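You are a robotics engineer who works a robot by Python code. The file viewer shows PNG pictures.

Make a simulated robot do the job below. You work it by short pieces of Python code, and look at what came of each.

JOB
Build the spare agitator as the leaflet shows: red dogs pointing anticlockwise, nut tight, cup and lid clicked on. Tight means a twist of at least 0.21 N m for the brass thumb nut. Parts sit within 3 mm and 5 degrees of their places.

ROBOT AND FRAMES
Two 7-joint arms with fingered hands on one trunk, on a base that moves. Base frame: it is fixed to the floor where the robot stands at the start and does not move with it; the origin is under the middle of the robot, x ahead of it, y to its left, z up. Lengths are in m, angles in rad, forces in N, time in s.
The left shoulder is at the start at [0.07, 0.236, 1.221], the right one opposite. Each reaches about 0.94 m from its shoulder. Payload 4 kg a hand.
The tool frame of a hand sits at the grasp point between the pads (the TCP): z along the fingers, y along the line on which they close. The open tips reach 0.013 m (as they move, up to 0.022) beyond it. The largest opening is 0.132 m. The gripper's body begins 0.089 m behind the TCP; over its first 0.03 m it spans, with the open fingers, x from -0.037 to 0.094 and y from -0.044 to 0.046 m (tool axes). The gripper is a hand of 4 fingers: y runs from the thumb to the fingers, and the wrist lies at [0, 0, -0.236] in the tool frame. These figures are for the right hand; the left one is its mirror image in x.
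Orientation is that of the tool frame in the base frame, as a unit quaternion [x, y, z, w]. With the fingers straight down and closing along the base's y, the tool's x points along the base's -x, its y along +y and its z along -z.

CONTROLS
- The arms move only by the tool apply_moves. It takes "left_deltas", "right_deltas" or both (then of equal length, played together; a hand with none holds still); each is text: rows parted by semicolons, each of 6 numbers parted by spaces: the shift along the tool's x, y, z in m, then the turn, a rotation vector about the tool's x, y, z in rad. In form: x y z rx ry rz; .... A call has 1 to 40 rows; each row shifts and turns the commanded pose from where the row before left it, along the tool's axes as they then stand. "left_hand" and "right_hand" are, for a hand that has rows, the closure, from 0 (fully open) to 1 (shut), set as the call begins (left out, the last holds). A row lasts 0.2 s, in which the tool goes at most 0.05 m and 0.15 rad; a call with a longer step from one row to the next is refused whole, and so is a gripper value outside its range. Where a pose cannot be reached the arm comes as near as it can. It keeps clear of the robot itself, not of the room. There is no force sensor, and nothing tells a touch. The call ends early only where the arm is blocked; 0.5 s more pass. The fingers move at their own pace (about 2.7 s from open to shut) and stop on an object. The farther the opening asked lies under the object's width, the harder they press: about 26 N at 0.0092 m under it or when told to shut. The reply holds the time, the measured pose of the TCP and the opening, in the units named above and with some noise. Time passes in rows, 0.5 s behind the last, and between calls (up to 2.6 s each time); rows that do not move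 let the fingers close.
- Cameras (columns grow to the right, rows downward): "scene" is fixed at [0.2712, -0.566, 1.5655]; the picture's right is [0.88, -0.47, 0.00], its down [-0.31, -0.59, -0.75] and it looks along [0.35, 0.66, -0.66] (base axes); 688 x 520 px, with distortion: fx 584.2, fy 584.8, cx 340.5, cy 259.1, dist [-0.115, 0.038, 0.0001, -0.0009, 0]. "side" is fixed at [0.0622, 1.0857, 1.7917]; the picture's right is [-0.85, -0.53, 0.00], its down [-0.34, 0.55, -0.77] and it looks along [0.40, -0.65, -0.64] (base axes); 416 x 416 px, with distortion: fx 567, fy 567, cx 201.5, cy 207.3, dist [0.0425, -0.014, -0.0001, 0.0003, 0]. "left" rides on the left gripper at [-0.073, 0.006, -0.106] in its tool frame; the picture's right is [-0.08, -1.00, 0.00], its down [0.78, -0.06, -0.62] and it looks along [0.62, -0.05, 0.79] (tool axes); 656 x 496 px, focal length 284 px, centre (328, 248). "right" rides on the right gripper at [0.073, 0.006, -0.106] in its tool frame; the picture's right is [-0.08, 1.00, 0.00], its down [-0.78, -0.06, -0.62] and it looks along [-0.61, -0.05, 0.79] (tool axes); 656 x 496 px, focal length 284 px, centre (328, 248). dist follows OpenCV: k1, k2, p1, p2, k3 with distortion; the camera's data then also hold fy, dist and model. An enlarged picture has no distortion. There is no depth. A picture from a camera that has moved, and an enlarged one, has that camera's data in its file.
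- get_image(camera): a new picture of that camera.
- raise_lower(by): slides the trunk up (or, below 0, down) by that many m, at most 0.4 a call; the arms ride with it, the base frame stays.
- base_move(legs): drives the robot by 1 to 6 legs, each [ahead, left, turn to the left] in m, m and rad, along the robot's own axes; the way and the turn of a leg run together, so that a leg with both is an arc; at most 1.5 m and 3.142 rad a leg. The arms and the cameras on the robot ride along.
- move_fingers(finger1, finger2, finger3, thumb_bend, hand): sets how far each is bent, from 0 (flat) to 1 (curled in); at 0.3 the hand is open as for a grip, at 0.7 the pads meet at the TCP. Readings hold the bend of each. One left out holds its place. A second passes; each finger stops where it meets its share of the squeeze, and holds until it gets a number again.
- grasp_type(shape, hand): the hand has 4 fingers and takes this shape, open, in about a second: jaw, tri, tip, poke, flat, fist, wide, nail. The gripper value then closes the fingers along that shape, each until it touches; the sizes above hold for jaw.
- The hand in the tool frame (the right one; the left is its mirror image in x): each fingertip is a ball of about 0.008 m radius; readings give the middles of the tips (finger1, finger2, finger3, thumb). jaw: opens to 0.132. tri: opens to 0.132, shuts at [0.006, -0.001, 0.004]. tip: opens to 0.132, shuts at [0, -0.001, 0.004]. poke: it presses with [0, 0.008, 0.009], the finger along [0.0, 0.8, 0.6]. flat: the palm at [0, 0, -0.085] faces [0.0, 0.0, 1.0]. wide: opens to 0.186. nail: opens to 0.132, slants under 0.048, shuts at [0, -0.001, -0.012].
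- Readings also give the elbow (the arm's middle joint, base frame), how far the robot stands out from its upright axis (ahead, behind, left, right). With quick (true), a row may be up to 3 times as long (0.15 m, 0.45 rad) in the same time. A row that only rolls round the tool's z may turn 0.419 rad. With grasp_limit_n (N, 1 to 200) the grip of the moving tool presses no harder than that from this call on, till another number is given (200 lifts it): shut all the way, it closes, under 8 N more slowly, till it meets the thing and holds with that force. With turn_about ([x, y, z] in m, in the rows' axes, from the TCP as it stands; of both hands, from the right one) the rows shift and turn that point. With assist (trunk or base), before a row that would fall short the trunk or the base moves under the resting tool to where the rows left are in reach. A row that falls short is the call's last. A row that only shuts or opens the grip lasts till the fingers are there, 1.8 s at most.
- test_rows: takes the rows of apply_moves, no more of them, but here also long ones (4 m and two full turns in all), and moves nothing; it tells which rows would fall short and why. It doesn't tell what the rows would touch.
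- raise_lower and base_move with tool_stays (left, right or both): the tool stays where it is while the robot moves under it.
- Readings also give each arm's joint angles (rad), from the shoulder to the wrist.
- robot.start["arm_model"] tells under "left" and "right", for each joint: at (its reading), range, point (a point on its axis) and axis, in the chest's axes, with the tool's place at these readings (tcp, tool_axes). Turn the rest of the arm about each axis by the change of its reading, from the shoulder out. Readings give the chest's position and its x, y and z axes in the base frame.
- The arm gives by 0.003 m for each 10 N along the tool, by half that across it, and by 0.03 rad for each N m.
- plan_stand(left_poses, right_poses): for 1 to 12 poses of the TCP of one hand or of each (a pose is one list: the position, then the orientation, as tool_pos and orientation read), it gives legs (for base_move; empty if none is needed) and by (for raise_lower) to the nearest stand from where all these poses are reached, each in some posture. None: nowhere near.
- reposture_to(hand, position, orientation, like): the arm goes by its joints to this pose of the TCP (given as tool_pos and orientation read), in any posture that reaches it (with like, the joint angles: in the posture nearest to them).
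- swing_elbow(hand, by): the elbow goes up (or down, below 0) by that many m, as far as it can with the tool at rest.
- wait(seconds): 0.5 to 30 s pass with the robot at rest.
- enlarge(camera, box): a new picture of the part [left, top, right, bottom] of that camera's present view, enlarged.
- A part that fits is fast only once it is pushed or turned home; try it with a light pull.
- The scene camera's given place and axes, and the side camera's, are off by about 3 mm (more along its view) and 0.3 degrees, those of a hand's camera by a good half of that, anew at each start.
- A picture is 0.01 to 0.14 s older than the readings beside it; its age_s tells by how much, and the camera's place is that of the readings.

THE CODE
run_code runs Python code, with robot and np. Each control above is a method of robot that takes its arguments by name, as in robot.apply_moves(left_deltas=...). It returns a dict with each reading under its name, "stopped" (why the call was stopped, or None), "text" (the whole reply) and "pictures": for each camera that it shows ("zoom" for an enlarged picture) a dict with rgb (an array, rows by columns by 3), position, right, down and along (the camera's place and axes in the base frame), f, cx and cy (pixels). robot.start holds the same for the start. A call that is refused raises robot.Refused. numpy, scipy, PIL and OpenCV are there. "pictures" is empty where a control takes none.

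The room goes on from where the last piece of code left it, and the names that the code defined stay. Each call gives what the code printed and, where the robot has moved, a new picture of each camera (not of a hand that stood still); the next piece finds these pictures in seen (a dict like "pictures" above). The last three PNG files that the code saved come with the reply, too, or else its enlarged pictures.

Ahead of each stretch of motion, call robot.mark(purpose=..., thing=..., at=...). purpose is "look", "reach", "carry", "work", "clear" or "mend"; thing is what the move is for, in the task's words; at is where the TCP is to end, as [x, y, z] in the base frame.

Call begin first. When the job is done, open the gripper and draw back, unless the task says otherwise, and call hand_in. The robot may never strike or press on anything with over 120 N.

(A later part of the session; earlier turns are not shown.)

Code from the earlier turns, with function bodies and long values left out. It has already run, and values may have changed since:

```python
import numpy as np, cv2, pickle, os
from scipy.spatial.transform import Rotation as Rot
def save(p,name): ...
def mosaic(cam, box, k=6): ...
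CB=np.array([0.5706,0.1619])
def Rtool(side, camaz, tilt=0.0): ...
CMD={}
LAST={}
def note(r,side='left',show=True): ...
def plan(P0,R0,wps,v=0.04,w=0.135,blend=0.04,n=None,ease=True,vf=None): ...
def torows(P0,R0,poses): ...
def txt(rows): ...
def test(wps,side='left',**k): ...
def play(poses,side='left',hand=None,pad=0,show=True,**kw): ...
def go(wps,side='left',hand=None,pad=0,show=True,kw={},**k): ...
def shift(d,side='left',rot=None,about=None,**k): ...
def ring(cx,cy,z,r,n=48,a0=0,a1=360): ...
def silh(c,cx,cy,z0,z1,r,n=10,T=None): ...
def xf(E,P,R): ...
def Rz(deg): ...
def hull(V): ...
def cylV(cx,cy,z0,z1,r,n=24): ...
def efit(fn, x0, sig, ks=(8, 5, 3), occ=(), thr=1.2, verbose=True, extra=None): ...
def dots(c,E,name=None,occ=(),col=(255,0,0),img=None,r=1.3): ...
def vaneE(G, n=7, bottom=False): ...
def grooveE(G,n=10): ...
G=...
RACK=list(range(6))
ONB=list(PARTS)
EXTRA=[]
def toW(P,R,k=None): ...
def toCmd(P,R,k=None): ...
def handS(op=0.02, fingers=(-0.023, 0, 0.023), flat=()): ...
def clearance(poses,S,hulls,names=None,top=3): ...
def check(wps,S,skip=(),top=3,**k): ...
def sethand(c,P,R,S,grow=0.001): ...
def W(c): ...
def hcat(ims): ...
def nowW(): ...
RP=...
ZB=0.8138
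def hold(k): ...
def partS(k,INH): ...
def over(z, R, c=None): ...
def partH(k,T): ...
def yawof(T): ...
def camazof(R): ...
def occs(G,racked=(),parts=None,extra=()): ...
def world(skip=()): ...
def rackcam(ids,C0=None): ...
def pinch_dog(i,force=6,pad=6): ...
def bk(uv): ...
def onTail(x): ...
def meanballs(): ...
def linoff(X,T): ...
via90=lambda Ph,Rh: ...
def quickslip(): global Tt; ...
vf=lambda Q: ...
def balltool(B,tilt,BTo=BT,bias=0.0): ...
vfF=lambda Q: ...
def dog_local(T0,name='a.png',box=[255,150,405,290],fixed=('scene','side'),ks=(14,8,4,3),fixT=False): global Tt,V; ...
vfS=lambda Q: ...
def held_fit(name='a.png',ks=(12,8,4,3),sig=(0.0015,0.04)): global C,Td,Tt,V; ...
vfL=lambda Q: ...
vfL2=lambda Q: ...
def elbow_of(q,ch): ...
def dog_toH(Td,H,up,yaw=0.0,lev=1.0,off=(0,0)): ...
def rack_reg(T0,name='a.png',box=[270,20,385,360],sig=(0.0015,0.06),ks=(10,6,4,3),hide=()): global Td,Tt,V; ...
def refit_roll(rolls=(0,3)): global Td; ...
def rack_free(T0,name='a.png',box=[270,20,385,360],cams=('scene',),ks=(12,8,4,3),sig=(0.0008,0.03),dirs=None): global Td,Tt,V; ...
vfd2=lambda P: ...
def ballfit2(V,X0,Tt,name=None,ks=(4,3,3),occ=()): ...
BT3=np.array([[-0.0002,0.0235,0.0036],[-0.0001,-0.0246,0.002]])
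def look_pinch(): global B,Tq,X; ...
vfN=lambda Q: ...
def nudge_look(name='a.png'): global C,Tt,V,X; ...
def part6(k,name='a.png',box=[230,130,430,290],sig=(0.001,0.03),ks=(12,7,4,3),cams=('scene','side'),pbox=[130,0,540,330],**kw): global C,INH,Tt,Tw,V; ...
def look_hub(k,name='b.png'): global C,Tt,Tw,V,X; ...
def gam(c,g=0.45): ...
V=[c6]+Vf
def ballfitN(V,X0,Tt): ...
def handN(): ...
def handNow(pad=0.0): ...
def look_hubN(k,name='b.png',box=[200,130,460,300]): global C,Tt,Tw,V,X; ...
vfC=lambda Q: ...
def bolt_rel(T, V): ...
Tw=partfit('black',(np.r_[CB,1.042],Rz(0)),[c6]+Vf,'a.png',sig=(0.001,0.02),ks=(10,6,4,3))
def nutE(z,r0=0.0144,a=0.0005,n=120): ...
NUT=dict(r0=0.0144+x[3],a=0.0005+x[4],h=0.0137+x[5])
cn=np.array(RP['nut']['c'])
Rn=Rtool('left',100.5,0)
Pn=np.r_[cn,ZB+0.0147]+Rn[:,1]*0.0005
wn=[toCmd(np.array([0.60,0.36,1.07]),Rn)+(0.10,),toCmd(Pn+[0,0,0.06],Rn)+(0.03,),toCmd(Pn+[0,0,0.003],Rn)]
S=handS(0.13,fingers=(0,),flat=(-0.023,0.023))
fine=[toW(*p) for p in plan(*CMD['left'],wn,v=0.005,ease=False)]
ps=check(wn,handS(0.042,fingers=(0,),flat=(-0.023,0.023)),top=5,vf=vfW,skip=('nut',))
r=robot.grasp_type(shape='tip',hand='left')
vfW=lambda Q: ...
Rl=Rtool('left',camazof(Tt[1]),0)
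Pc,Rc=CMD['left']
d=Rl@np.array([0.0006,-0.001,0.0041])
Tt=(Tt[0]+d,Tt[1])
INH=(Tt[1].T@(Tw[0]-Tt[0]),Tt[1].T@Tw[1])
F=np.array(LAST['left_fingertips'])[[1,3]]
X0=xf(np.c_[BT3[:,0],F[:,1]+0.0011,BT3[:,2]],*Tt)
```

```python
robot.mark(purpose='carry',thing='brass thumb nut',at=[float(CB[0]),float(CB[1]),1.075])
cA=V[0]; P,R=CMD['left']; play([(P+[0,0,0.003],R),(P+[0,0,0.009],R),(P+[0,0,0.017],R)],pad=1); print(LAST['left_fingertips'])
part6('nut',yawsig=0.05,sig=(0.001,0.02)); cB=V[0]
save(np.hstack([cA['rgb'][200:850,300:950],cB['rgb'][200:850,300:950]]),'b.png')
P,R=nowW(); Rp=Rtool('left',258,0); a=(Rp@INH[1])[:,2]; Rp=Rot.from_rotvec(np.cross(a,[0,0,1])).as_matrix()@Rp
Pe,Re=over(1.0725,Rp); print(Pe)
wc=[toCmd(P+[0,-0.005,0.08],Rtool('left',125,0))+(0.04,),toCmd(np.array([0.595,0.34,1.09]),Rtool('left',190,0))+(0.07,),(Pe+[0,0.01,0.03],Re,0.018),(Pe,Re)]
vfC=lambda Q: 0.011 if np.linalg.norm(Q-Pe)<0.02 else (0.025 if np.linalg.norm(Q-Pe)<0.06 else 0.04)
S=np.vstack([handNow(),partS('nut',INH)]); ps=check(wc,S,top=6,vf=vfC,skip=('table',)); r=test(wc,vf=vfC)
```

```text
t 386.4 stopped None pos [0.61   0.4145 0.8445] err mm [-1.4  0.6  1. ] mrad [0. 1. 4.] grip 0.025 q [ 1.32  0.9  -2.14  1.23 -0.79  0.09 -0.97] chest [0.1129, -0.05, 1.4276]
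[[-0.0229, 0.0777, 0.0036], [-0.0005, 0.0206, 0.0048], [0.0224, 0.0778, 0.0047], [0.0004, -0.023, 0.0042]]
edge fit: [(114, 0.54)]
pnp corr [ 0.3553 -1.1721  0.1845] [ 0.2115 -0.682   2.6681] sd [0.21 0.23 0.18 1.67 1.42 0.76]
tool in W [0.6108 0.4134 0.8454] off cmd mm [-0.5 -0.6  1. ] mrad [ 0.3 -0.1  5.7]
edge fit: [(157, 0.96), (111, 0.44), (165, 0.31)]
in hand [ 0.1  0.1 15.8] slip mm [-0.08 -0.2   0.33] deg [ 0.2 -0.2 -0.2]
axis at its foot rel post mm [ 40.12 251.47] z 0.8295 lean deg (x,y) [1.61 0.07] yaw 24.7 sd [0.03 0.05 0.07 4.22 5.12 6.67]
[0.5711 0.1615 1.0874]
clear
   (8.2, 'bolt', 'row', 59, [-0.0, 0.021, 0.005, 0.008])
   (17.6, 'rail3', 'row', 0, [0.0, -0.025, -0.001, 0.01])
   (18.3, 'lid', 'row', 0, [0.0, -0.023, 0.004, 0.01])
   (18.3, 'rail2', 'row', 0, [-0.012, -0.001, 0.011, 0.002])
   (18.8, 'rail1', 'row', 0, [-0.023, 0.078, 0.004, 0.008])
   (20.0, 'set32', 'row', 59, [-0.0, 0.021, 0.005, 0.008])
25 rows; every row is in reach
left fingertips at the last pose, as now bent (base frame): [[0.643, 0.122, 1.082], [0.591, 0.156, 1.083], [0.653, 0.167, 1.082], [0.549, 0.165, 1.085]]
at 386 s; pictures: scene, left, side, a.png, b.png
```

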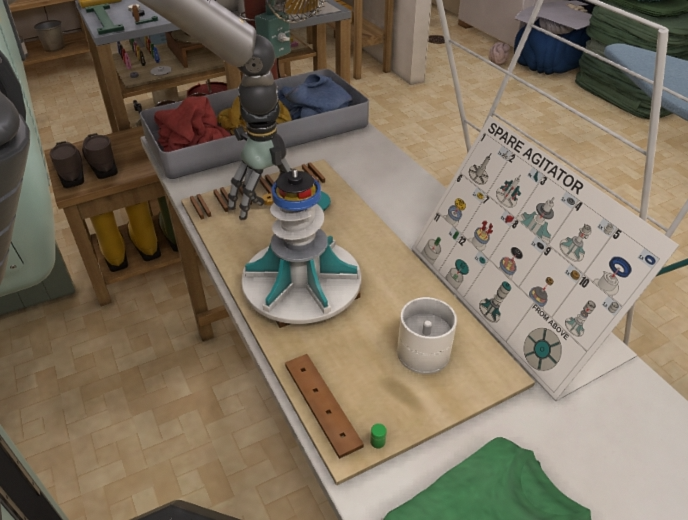

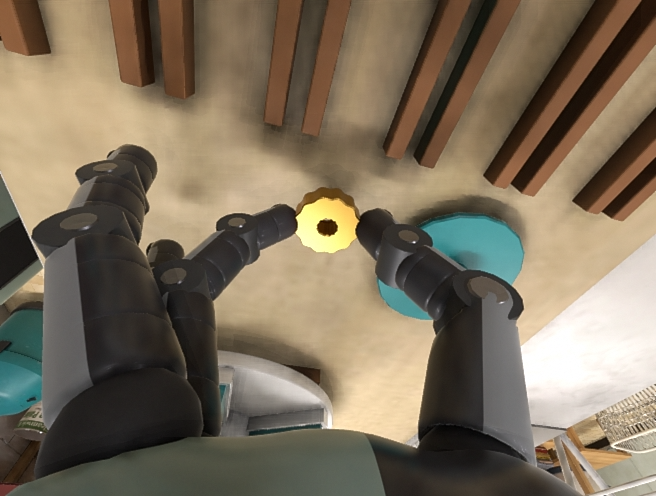

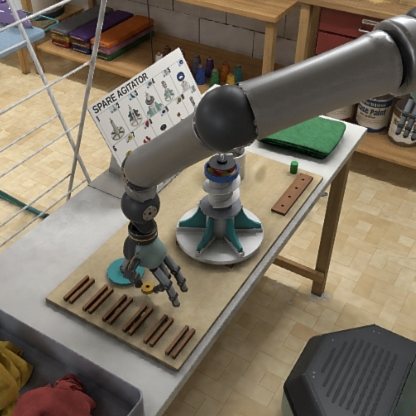

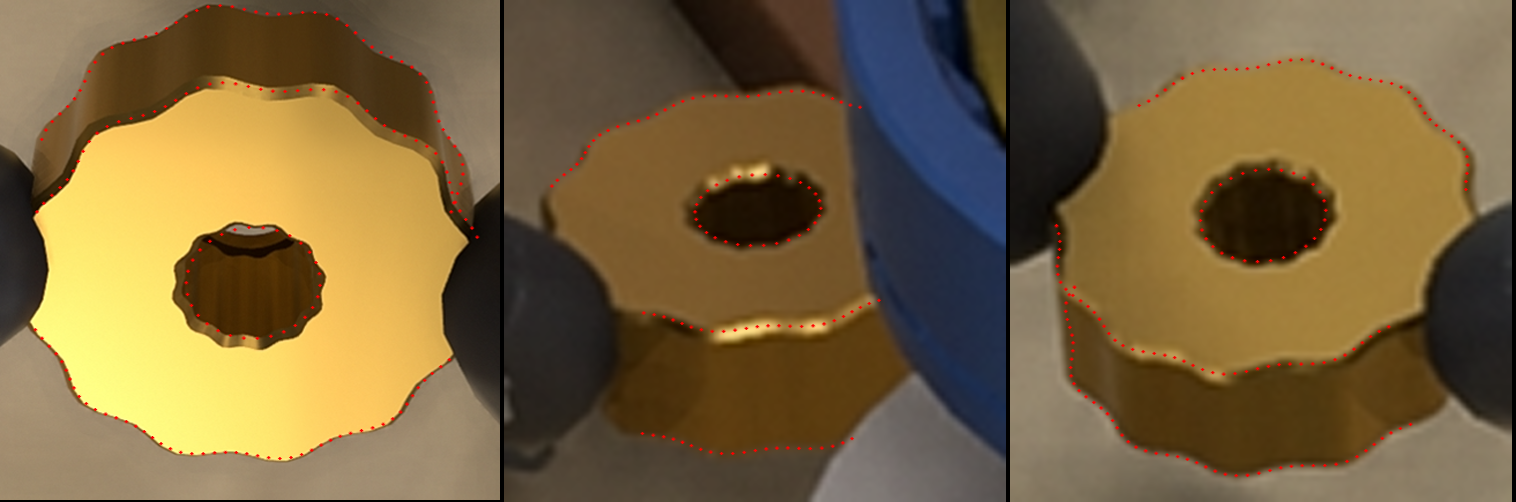

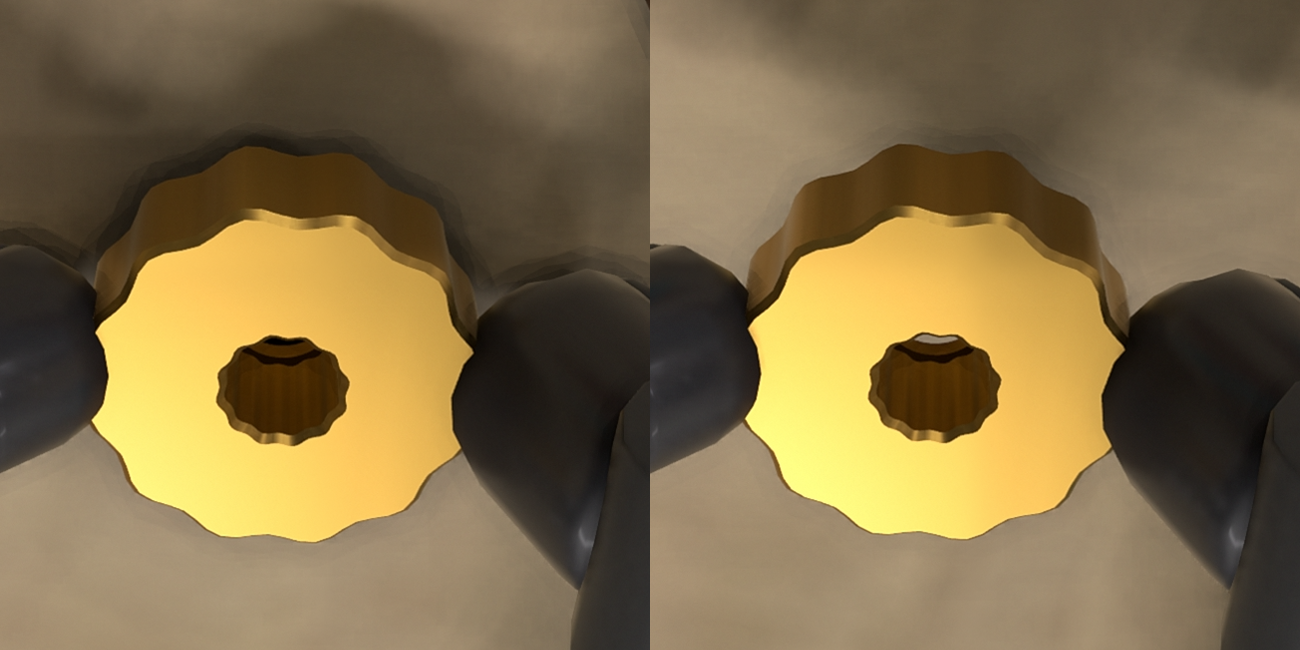

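```python
go(wc,vf=vfC); print(LAST['left_fingertips'])
def bolt_rel(T,V):
    oc=partH(bolt_rel.k,T)
    def fn(x): return [(c,np.vstack([silh(c,CB[0]+x[0],CB[1]+x[1],1.056,1.0655,0.00395,12),ring(CB[0]+x[0],CB[1]+x[1],1.0674,0.003,20)])) for c in V]
    x=efit(fn,[0,0],[0.001,0.001],(8,5,3),oc+[hull(cylV(*CB,1.02,1.0665,0.004))]); print('bolt off',(x*1000).round(2),'part foot rel bolt',((T[0][:2]-CB-x)*1000).round(2)); return CB+x
part6('nut',yawsig=0.05,sig=(0.001,0.02),half=0.028); bolt_rel.k='nut'; cb=bolt_rel(Tw,V[1:])
```

```text
t 392.5 stopped None pos [0.5711 0.1612 1.0882] err mm [ 0.  -0.3  0.8] mrad [ 5. -2.  4.] grip 0.0249 q [ 1.86  0.72 -2.03  2.01 -1.26  0.1   2.62] chest [0.1134, -0.0512, 1.4276]
[[-0.0229, 0.0777, 0.0036], [-0.0005, 0.0206, 0.0048], [0.0224, 0.0778, 0.0047], [0.0004, -0.023, 0.0042]]
edge fit: [(909, 0.49)]
pnp corr [ 0.95   -0.3085 -0.8181] [2.4271 1.9386 1.7011] sd [0.1  0.08 0.17 0.34 0.36 0.32]
tool in W [0.5716 0.1614 1.0883] off cmd mm [ 0.6 -0.3 -0.1] mrad [5.7 0.8 4.7]
edge fit: [(168, 0.93), (159, 0.81), (144, 0.67)]
in hand [ 0.5 -0.2 16. ] slip mm [ 0.47 -0.24  0.13] deg [-1.7 -1.4  0.6]
axis at its foot rel post mm [0.49 0.29] z 1.0723 lean deg (x,y) [ 1.5  -1.96] yaw -177.3 sd [0.03 0.05 0.06 3.49 4.69 6.53]
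edge fit: [(33, 0.18), (35, 0.44)]
bolt off [-0.09  0.15] part foot rel bolt [0.58 0.14]
at 393 s; pictures: scene, left, side, a.png
```

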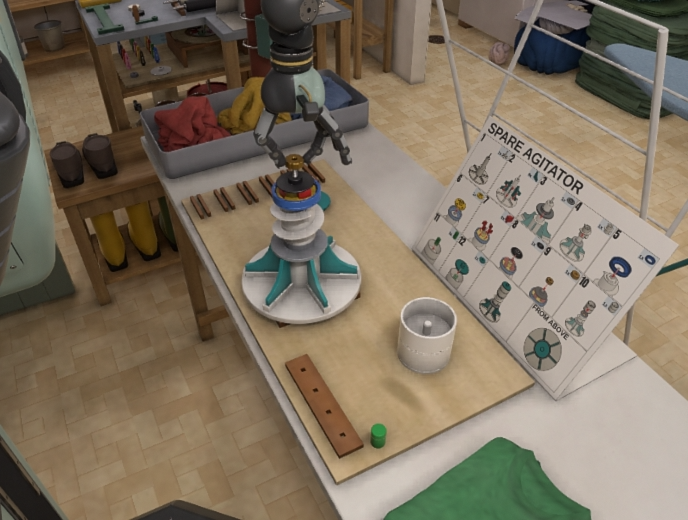

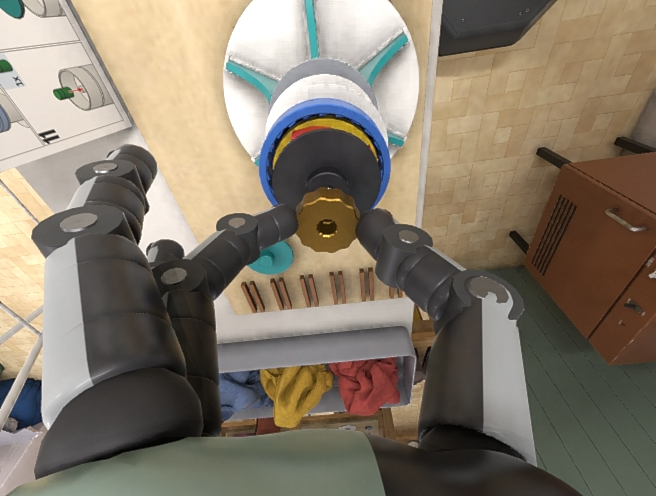

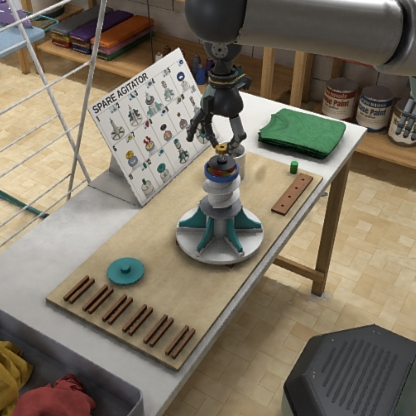

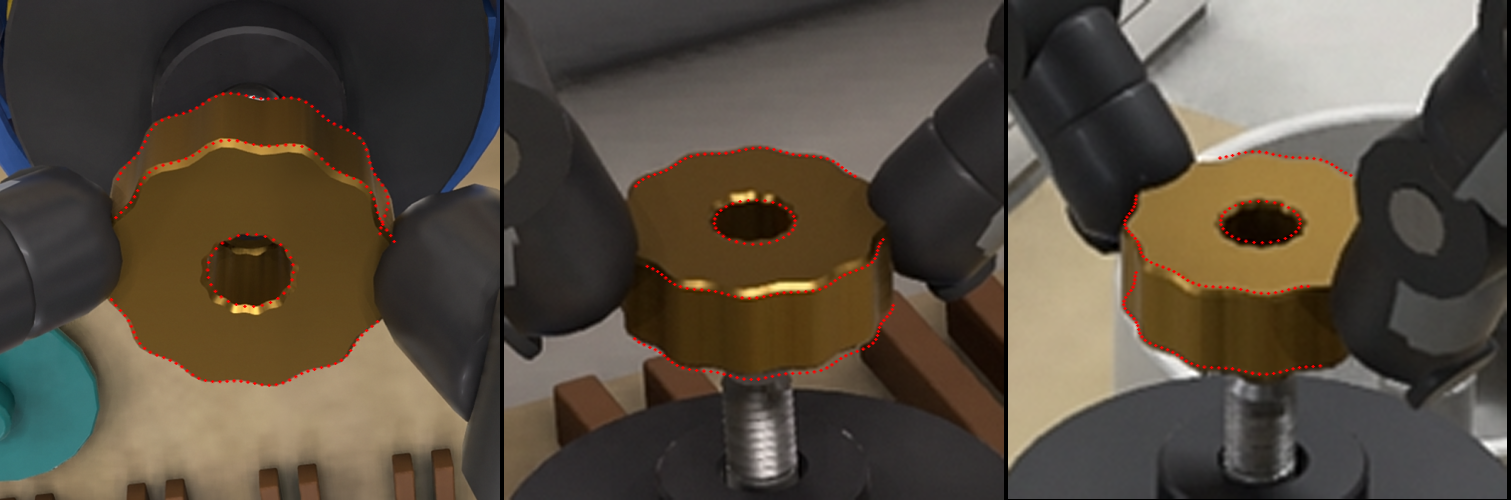

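```python
def toolcorr(Pt_want,Rt_want):
    # command that brings the measured tool pose Tt to the wanted one
    P,R=CMD['left']; return P+(Pt_want-Tt[0]),(Rt_want@Tt[1].T)@R
Rv=Rtool('left',258,0); mid=np.array([0,0,0.008]); pm=INH[0]+INH[1]@mid; print(pm)
w1=toolcorr(np.r_[cb,1.0695+0.008]-Rv@pm,Rv); w2=(w1[0]-[0,0,0.0055],w1[1])
go([w1+(0.001,),w2],v=0.003,w=0.03); print(LAST['left_fingertips'])
part6('nut',yawsig=0.05,sig=(0.001,0.012),half=0.028); cb2=bolt_rel(Tw,V[1:])
```

```text
[ 0.0004 -0.0001  0.008 ]
t 393.9 stopped None pos [0.572  0.1613 1.0805] err mm [ 1.9 -0.5  1.4] mrad [ 5. -1. -2.] grip 0.0249 q [ 1.84  0.74 -2.04  2.04 -1.23  0.05  2.61] chest [0.1133, -0.051, 1.4276]
[[-0.0229, 0.0777, 0.0036], [-0.0005, 0.0206, 0.0048], [0.0224, 0.0778, 0.0047], [0.0004, -0.023, 0.0042]]
edge fit: [(882, 0.51)]
pnp corr [-0.6638 -0.1001 -1.088 ] [3.9453 2.3341 2.2483] sd [0.09 0.08 0.17 0.34 0.36 0.32]
tool in W [0.5704 0.1619 1.0803] off cmd mm [ 0.5 -0.1  0.3] mrad [7.8 1.5 0.8]
edge fit: [(165, 1.09), (160, 0.79), (143, 0.64)]
in hand [ 0.4 -0.1 15.9] slip mm [-0.14  0.06 -0.04] deg [ 0.6 -0.   0. ]
axis at its foot rel post mm [-0.24  0.45] z 1.0643 lean deg (x,y) [-0.05 -0.65] yaw -177.7 sd [0.03 0.05 0.07 3.45 4.64 6.69]
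edge fit: [(9, 0.11), (6, 0.42)]
bolt off [-0.12  0.06] part foot rel bolt [-0.12  0.39]
at 394 s; pictures: scene, left, side, a.png
```

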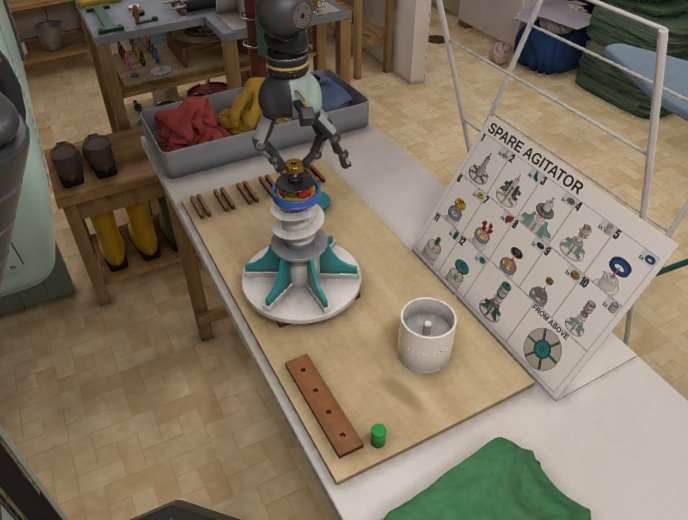

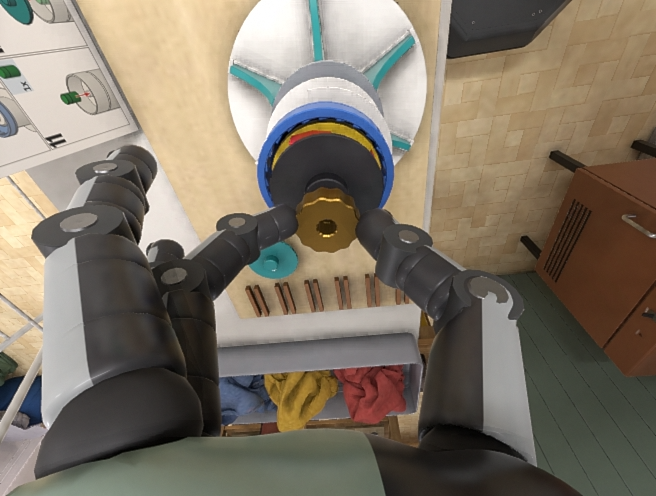

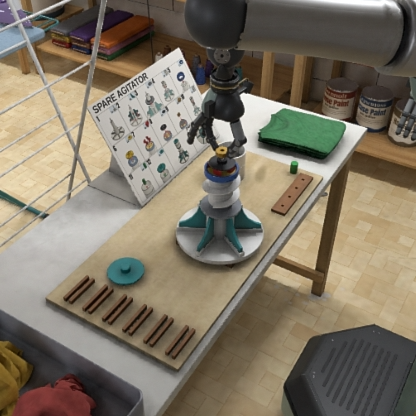

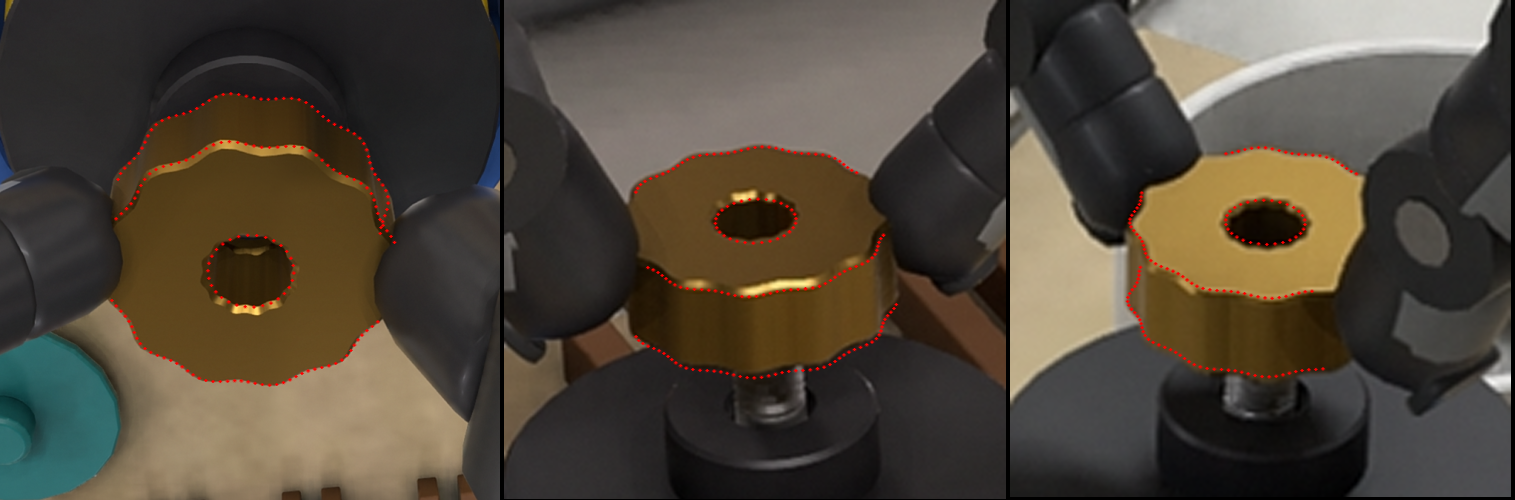

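```python
shift([0,0,-0.004],v=0.002); print(LAST['left_fingertips']); part6('nut',yawsig=0.05,sig=(0.001,0.012),half=0.028)
```

```text
t 394.8 stopped None pos [0.57   0.1594 1.0764] err mm [-0.1 -2.4  1.3] mrad [ 5. -1.  1.] grip 0.0249 q [ 1.83  0.74 -2.04  2.04 -1.23  0.04  2.61] chest [0.1134, -0.0511, 1.4276]
[[-0.0229, 0.0777, 0.0036], [-0.0005, 0.0206, 0.0048], [0.0224, 0.0778, 0.0047], [0.0004, -0.023, 0.0042]]
edge fit: [(896, 0.52)]
pnp corr [ 0.667   0.8223 -0.7476] [4.0788 1.9256 0.1367] sd [0.09 0.08 0.16 0.34 0.35 0.31]
tool in W [0.5703 0.1613 1.0766] off cmd mm [ 0.4 -0.7  0.5] mrad [7.9 1.1 0.6]
edge fit: [(169, 1.07), (162, 0.91), (144, 0.86)]
in hand [ 0.6 -0.1 16. ] slip mm [0.25 0.05 0.03] deg [-0.8  0.1  0. ]
axis at its foot rel post mm [-0.21  0.08] z 1.0606 lean deg (x,y) [-0.18 -1.49] yaw -177.7 sd [0.03 0.05 0.07 3.54 5.05 7.02]
at 395 s; pictures: scene, left, side, a.png
```

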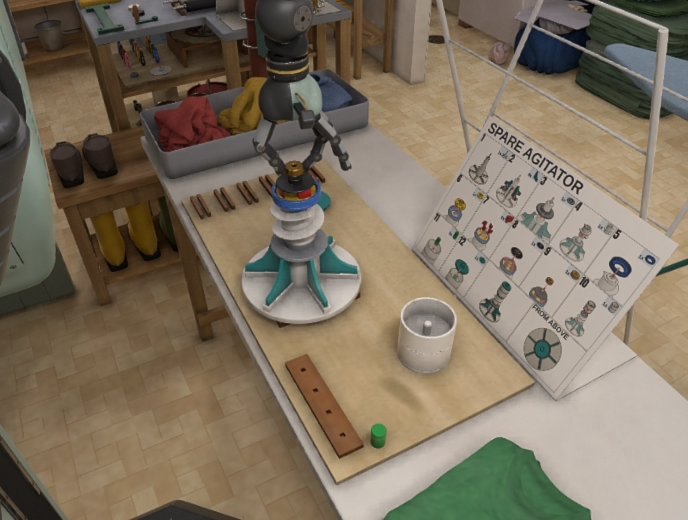

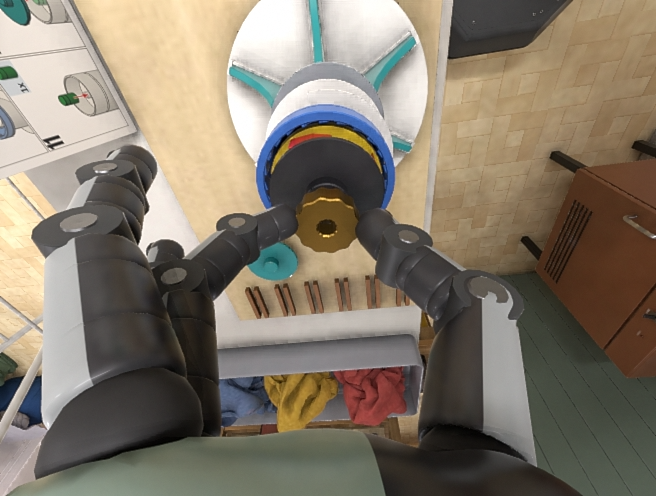

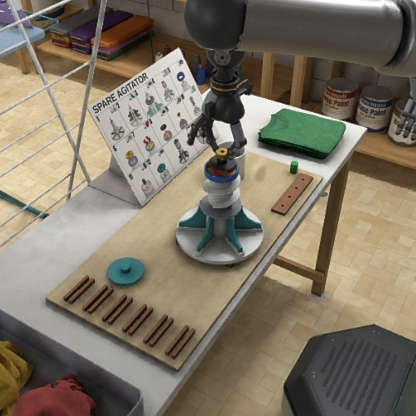

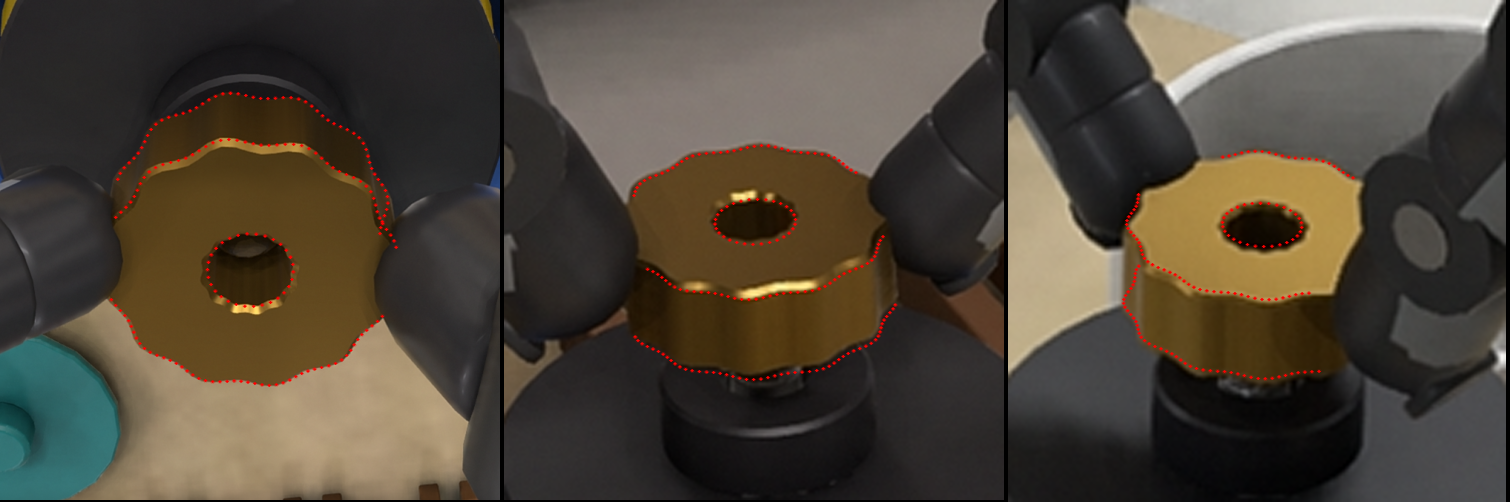

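```python
shift([0,0,-0.004],v=0.002); print(LAST['left_fingertips']); part6('nut',yawsig=0.05,sig=(0.001,0.012),half=0.028)
```

```text
t 395.5 stopped None pos [0.5705 0.1603 1.074 ] err mm [ 0.4 -1.5  2.9] mrad [ 7. -3. -2.] grip 0.0249 q [ 1.82  0.74 -2.04  2.03 -1.22  0.03  2.61] chest [0.1109, -0.052, 1.4283]
[[-0.0229, 0.0777, 0.0036], [-0.0005, 0.0206, 0.0048], [0.0224, 0.0778, 0.0047], [-0.0001, -0.0224, 0.0038]]
edge fit: [(895, 0.5)]
pnp corr [ 0.7089  0.5185 -0.26  ] [2.6002 1.4513 1.8154] sd [0.09 0.08 0.16 0.33 0.35 0.31]
tool in W [0.5707 0.1616 1.0742] off cmd mm [ 0.8 -0.4  2.2] mrad [ 7.3 -0.5  0.4]
edge fit: [(169, 1.04), (155, 0.81), (145, 0.76)]
in hand [ 0.3  0.  14.9] slip mm [-0.32  0.1  -1.08] deg [ 0.3 -0.1 -0. ]
axis at its foot rel post mm [0.21 0.01] z 1.0593 lean deg (x,y) [-0.16 -1.13] yaw -177.8 sd [0.03 0.05 0.07 3.37 5.   7.08]
at 395 s; pictures: scene, side, a.png
```

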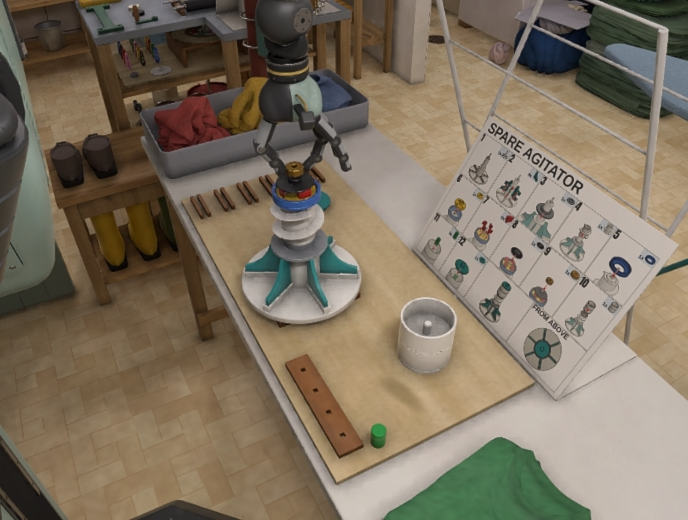

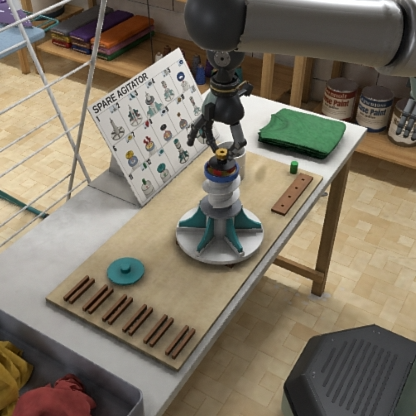

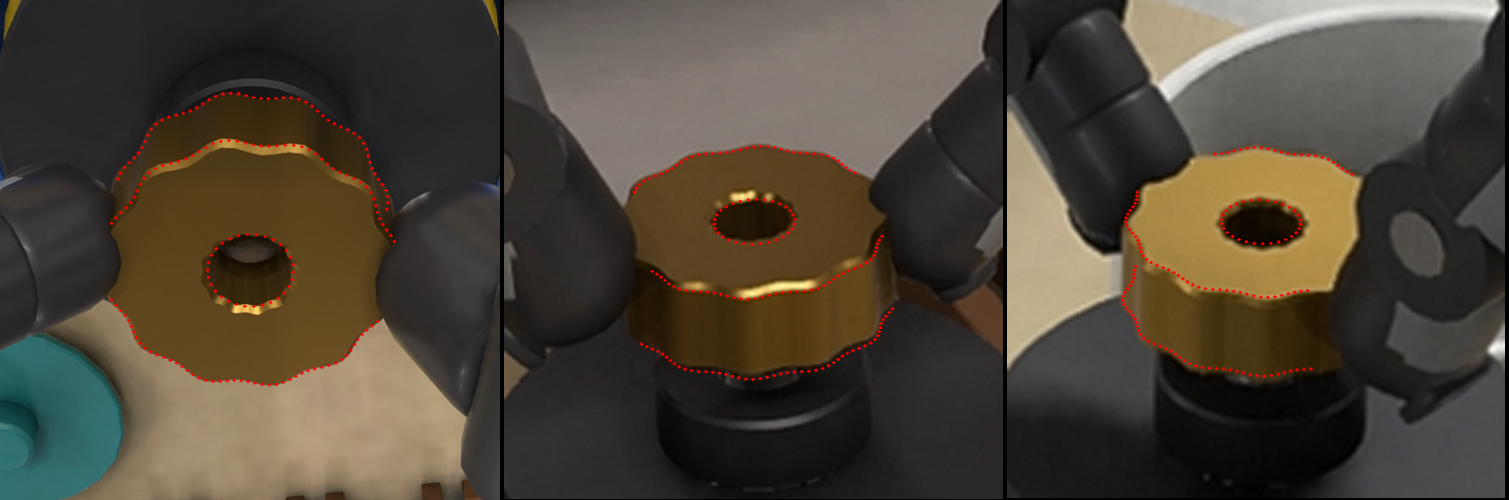

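```python
def roll_rows(deg,wmax=0.26,feed=0.0):
    P,R=CMD['left']; a=np.radians(deg)
    if feed: wmax=min(wmax,0.145)
    for N in range(1,100):
        k=np.arange(N); wt=np.minimum(1,np.minimum(k+0.8,N-k-0.3)/2.0) if N>2 else np.ones(N)
        if (wt/wt.sum()*abs(a)).max()<=wmax: break
    s=np.cumsum(wt)/wt.sum()
    return [(P+[0,0,-feed*x],R@Rot.from_rotvec([0,0,a*x]).as_matrix()) for x in s]
def base_state(name=None):
    # yaw and shift of the agitator's base from the fixed cameras
    Tn=nowW(); S=handNow(); Vb=[sethand(W(dict(mosaic(cam,box,k=4))),*Tn,S,0.003) for cam,box in (('scene',[235,235,370,330]),('side',[170,195,270,270]))]
    g=grooveE(G); v=vaneE(G); oc=occs(G,RACK,ONB,EXTRA)
    def fn(x):
        o=np.r_[CB+x[:2],0]; E=np.vstack([xf(g,o,Rz(G['ga']+30+60*i+np.degrees(x[2]))) for i in range(6)]+[ring(*(CB+x[:2]),G['dz'],G['dr'],90)]); return [(c,E) for c in Vb]
    x=efit(fn,np.zeros(3),[0.002,0.002,0.05],(10,6,4,3),oc); print('base shift mm',(x[:2]*1000).round(2),'turn deg',np.degrees(x[2]).round(2))
    if name: save(hcat([dots(c,E,None,oc,col=(255,0,0),r=1.0) for c,E in fn(x)]),name)
    return x
base_state('b.png'); NUTLOG=[(258,Tw[0][2],yawof(Tw))]
robot.mark(purpose='work',thing='brass thumb nut',at=CMD['left'][0].tolist())
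play(roll_rows(120),hand=1.0,grasp_limit_n=10); print(LAST['left_fingertips']); part6('nut',yawsig=0.1,sig=(0.0015,0.012),half=0.028,ks=(16,9,5,3))
```

```text
edge fit: [(188, 0.27), (192, 0.45)]
base shift mm [-0.05  0.08] turn deg -0.11
t 397.9 stopped None pos [0.5695 0.162  1.0736] err mm [-0.6  0.2  2.5] mrad [4. 2. 0.] grip 0.026 q [ 1.92  0.7  -2.18  2.04 -1.12  0.07  0.54] chest [0.1117, -0.052, 1.4279]
[[-0.0229, 0.0777, 0.0036], [-0.0005, 0.0206, 0.0048], [0.0231, 0.0767, 0.0024], [0.0001, -0.0221, 0.0027]]
edge fit: [(716, 0.51)]
pnp corr [ 0.9614 -0.0905 -0.3565] [1.5582 1.0108 4.8487] sd [0.1  0.1  0.14 0.36 0.36 0.36]
tool in W [0.5705 0.1625 1.0735] off cmd mm [0.6 0.5 1.5] mrad [4.3 2.6 5.1]
edge fit: [(170, 0.91), (15, 0.42), (156, 0.68)]
in hand [ 0.7  0.  14.4] slip mm [ 0.36  0.01 -0.49] deg [-0.3 -0.3  5.4]
axis at its foot rel post mm [0.37 0.07] z 1.0591 lean deg (x,y) [-1.15  0.48] yaw 67.9 sd [0.06 0.05 0.1  4.15 4.33 6.65]
at 398 s; pictures: scene, left, side, b.png, a.png
```

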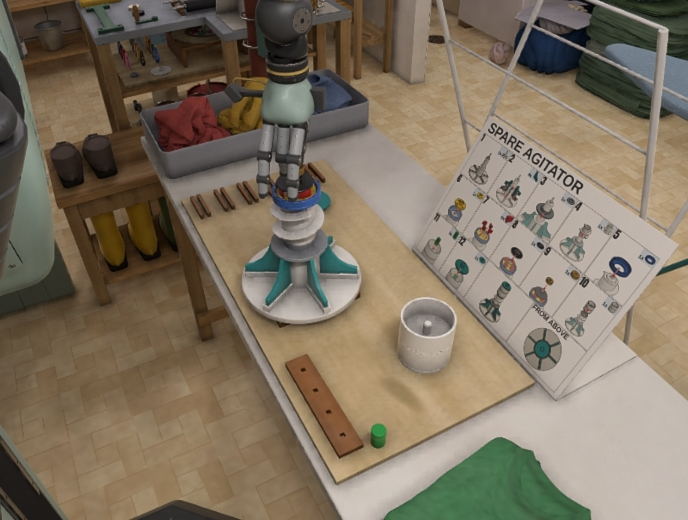

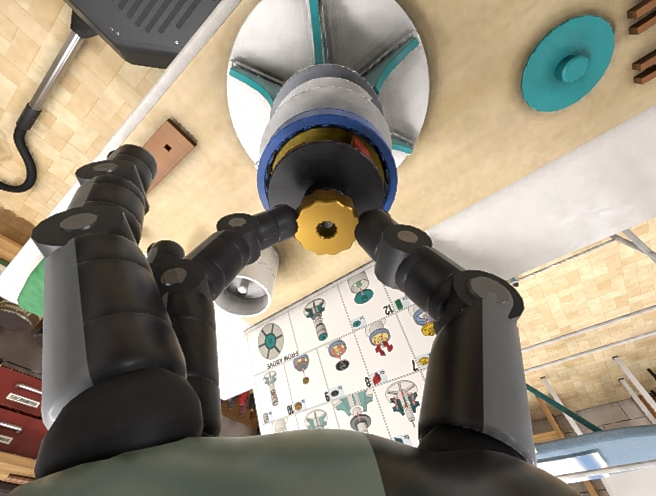

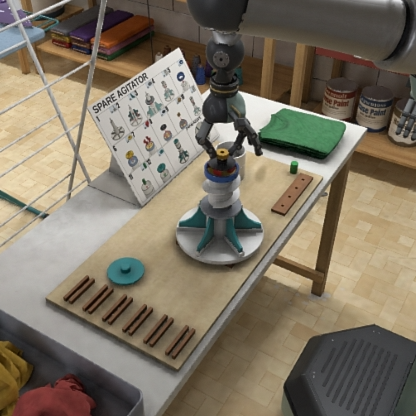

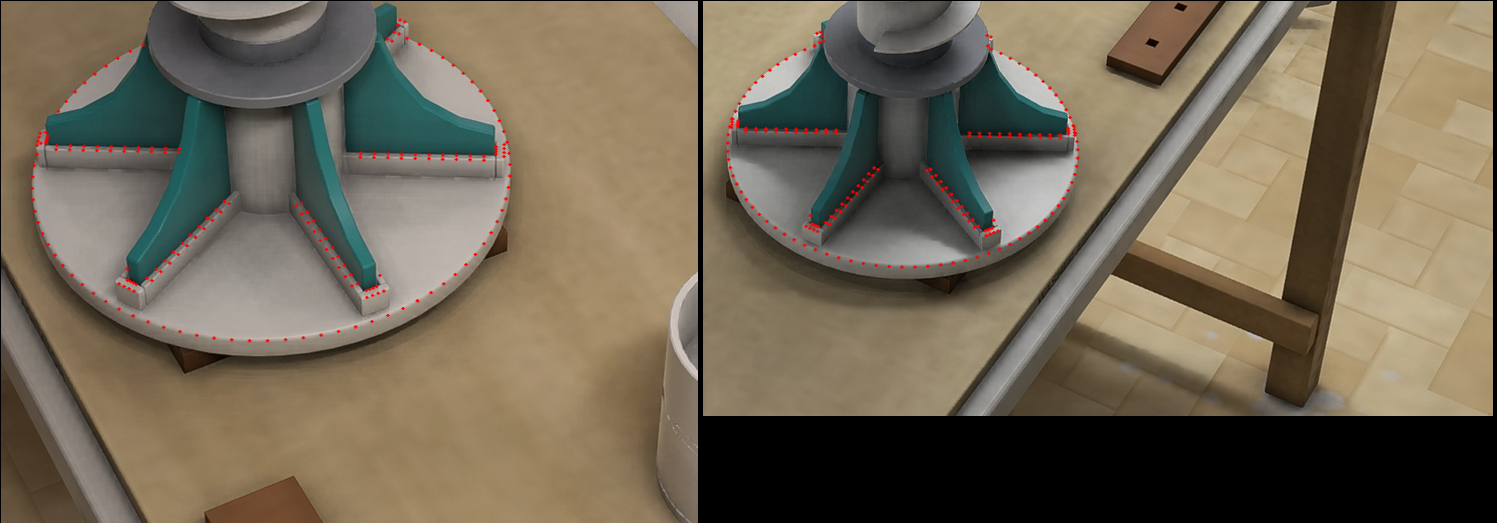

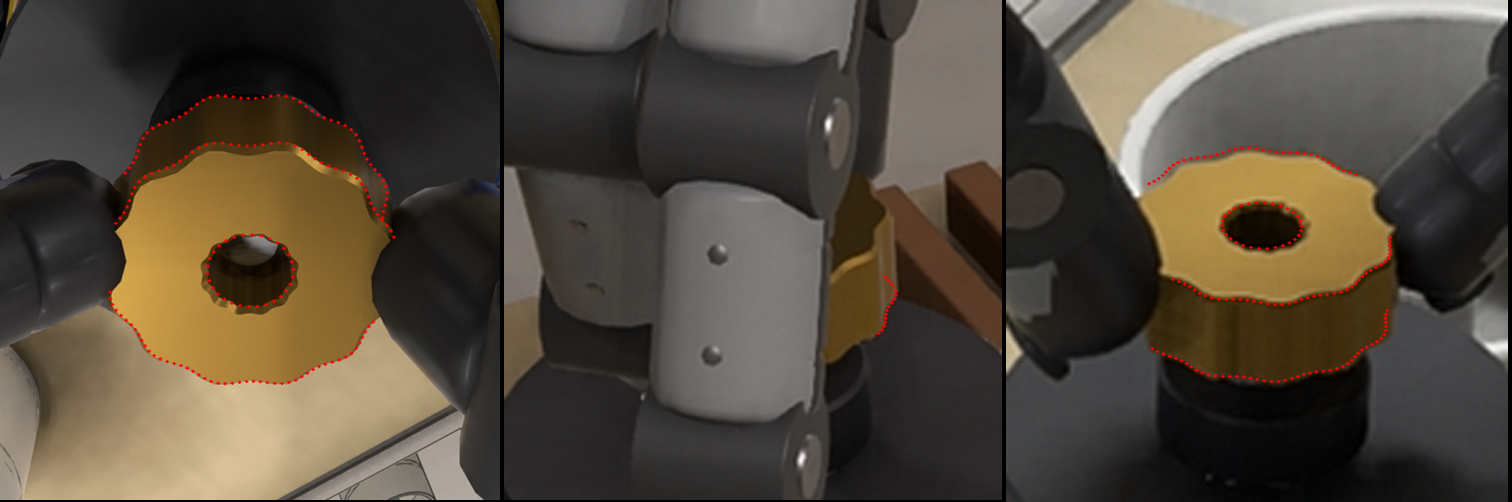

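```python
NUTLOG.append((138,Tw[0][2],yawof(Tw)))
ps=roll_rows(190); r=robot.test_rows(left_deltas=txt(torows(*CMD['left'],ps))); print(r['text'][:200]); assert 'every row is in reach' in r['text']
play(ps); print(LAST['left_fingertips']); part6('nut',yawsig=0.15,sig=(0.0015,0.012),half=0.028,ks=(16,9,5,3)); base_state()
```

```text
every row is in reach
left fingertips at the last pose, as now bent (base frame): [[0.646, 0.19, 1.068], [0.587, 0.173, 1.067], [0.617, 0.226, 1.069], [0.553, 0.147, 1.069]]
t 401.2 stopped None pos [0.5711 0.1613 1.0727] err mm [ 1.  -0.5  1.6] mrad [ 8.  5. -2.] grip 0.026 q [ 1.95  0.68 -2.21  2.04 -1.09  0.08 -2.77] chest [0.1139, -0.0517, 1.4267]
[[-0.0229, 0.0777, 0.0036], [-0.0005, 0.0206, 0.0048], [0.0231, 0.0767, 0.0024], [0.0001, -0.0221, 0.0027]]
edge fit: [(715, 0.63)]
pnp corr [ 0.0409 -0.664  -0.4967] [3.7234 0.2628 1.5173] sd [0.09 0.1  0.16 0.36 0.35 0.43]
tool in W [0.5707 0.1612 1.073 ] off cmd mm [ 0.8 -0.7  1. ] mrad [ 9.   3.9 -0.2]
edge fit: [(166, 1.18), (101, 1.54), (164, 0.5)]
in hand [ 0.6  0.4 14.9] slip mm [-0.1   0.35  0.45] deg [0.3 0.5 2.2]
axis at its foot rel post mm [-0.01  0.08] z 1.0581 lean deg (x,y) [ 0.79 -1.05] yaw -120.2 sd [0.04 0.04 0.06 4.2  4.94 7.45]
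edge fit: [(188, 0.26), (193, 0.44)]
base shift mm [-0.05  0.08] turn deg -0.09
at 401 s; pictures: scene, left, side, a.png
```

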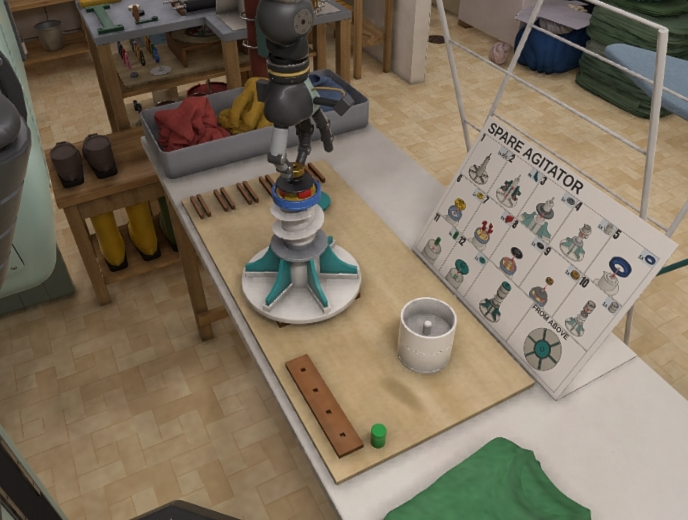

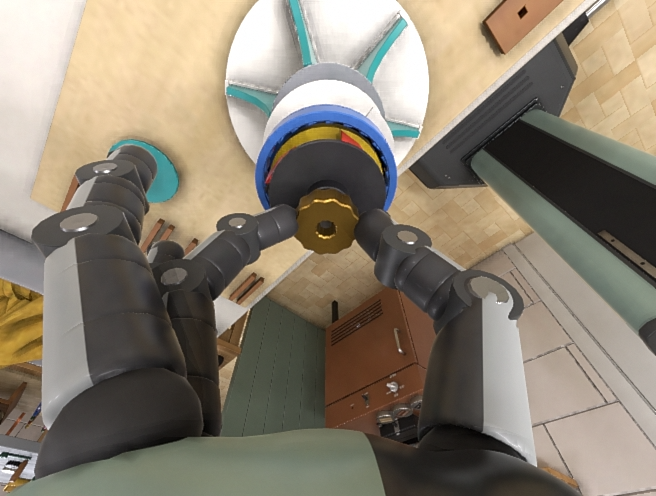

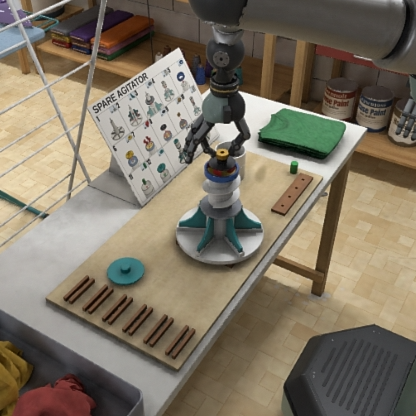

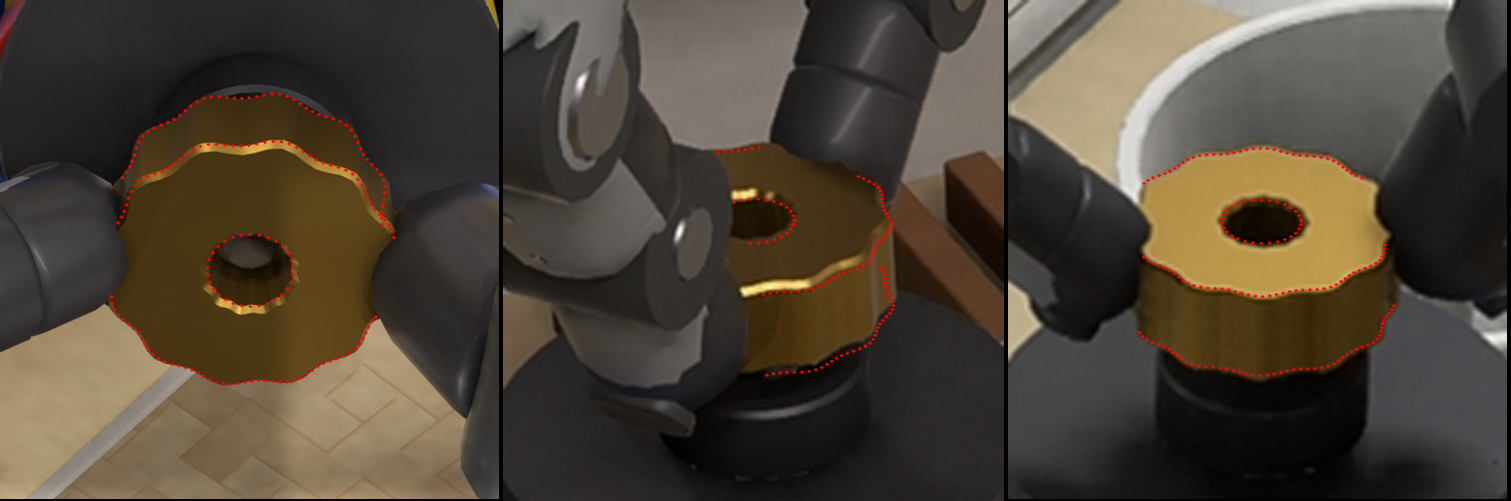

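```python
NUTLOG.append((-52,Tw[0][2],yawof(Tw)))
def roll_seq(deg,wmax,d0=(0,0,0),d1=(0,0,0)):
    # a roll round the tool's z; the slow first and last rows carry a small shift
    P,R=CMD['left']; a=np.radians(deg); sg=np.sign(a); mid=abs(a)-0.26; n=max(1,int(np.ceil(mid/wmax+0.5))); wt=np.ones(n)
    if n>3: wt[0]=wt[-1]=0.75
    steps=np.r_[0.13,wt/wt.sum()*mid,0.13]; assert steps.max()<=0.415; s=np.cumsum(steps); out=[]
    for i,x in enumerate(s): out.append((P+np.array(d0)+(np.array(d1) if i==len(s)-1 else 0),R@Rot.from_rotvec([0,0,sg*x]).as_matrix()))
    return out
def wind_back(camaz_to,dz=0.0,dxy=(0,0)):
    az=(camazof(CMD['left'][1])+90)%360-90; robot.mark(purpose='reach',thing='brass thumb nut (new grip for the next stroke)',at=(CMD['left'][0]+[0,0,dz]).tolist())
    ps=[CMD['left']]+roll_seq(-(camaz_to-az),0.39,d0=(dxy[0],dxy[1],dz/2),d1=(0,0,dz/2))
    play(ps,hand=0.715,grasp_limit_n=200); print(LAST['left_fingertips'])
def nut_look(name='a.png',yaw=None,z=None,**kw):
    # the nut on the bolt, whether held or not
    global INH
    Tn=nowW(); T=(np.r_[CB,Tw[0][2] if z is None else z],Rz(yawof(Tw) if yaw is None else yaw)); INH=(Tn[1].T@(T[0]-Tn[0]),Tn[1].T@T[1])
    part6('nut',name,yawsig=0.15,sig=(0.001,0.004),half=0.028,ks=(16,9,5,3),**kw)
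    az=camazof(Tt[1]); print('pinch axis from a valley, deg',round((az+90-(yawof(Tw)+15)+15)%30-15,1))
wind_back(255,dz=-0.0028); nut_look()
```

```text
t 405.8 stopped None pos [0.5708 0.1611 1.0708] err mm [ 0.7 -0.7  2.5] mrad [5. 3. 4.] grip 0.0385 q [ 1.77  0.76 -1.97  2.02 -1.27  0.01  2.55] chest [0.1114, -0.05, 1.4264]
[[-0.0224, 0.1022, -0.0118], [0.0004, 0.0272, 0.0049], [0.0229, 0.1026, -0.0123], [-0.0002, -0.0281, 0.0028]]
edge fit: [(916, 0.51)]
pnp corr [ 0.7002  0.7599 -2.178 ] [2.434  0.5783 3.4925] sd [0.08 0.07 0.15 0.33 0.34 0.3 ]
tool in W [0.5709 0.1625 1.0692] off cmd mm [ 1.   0.5 -0. ] mrad [5.6 2.8 6. ]
edge fit: [(187, 1.19), (217, 0.94), (177, 0.67)]
in hand [-0.6  0.  10.9] slip mm [-1.09  0.05 -2.2 ] deg [-0.3  0.8 -0. ]
axis at its foot rel post mm [0.15 0.03] z 1.0583 lean deg (x,y) [-0.12 -0.97] yaw -120.0 sd [0.03 0.04 0.06 2.68 3.06 6.69]
pinch axis from a valley, deg 0.3
at 406 s; pictures: scene, left, side, a.png
```

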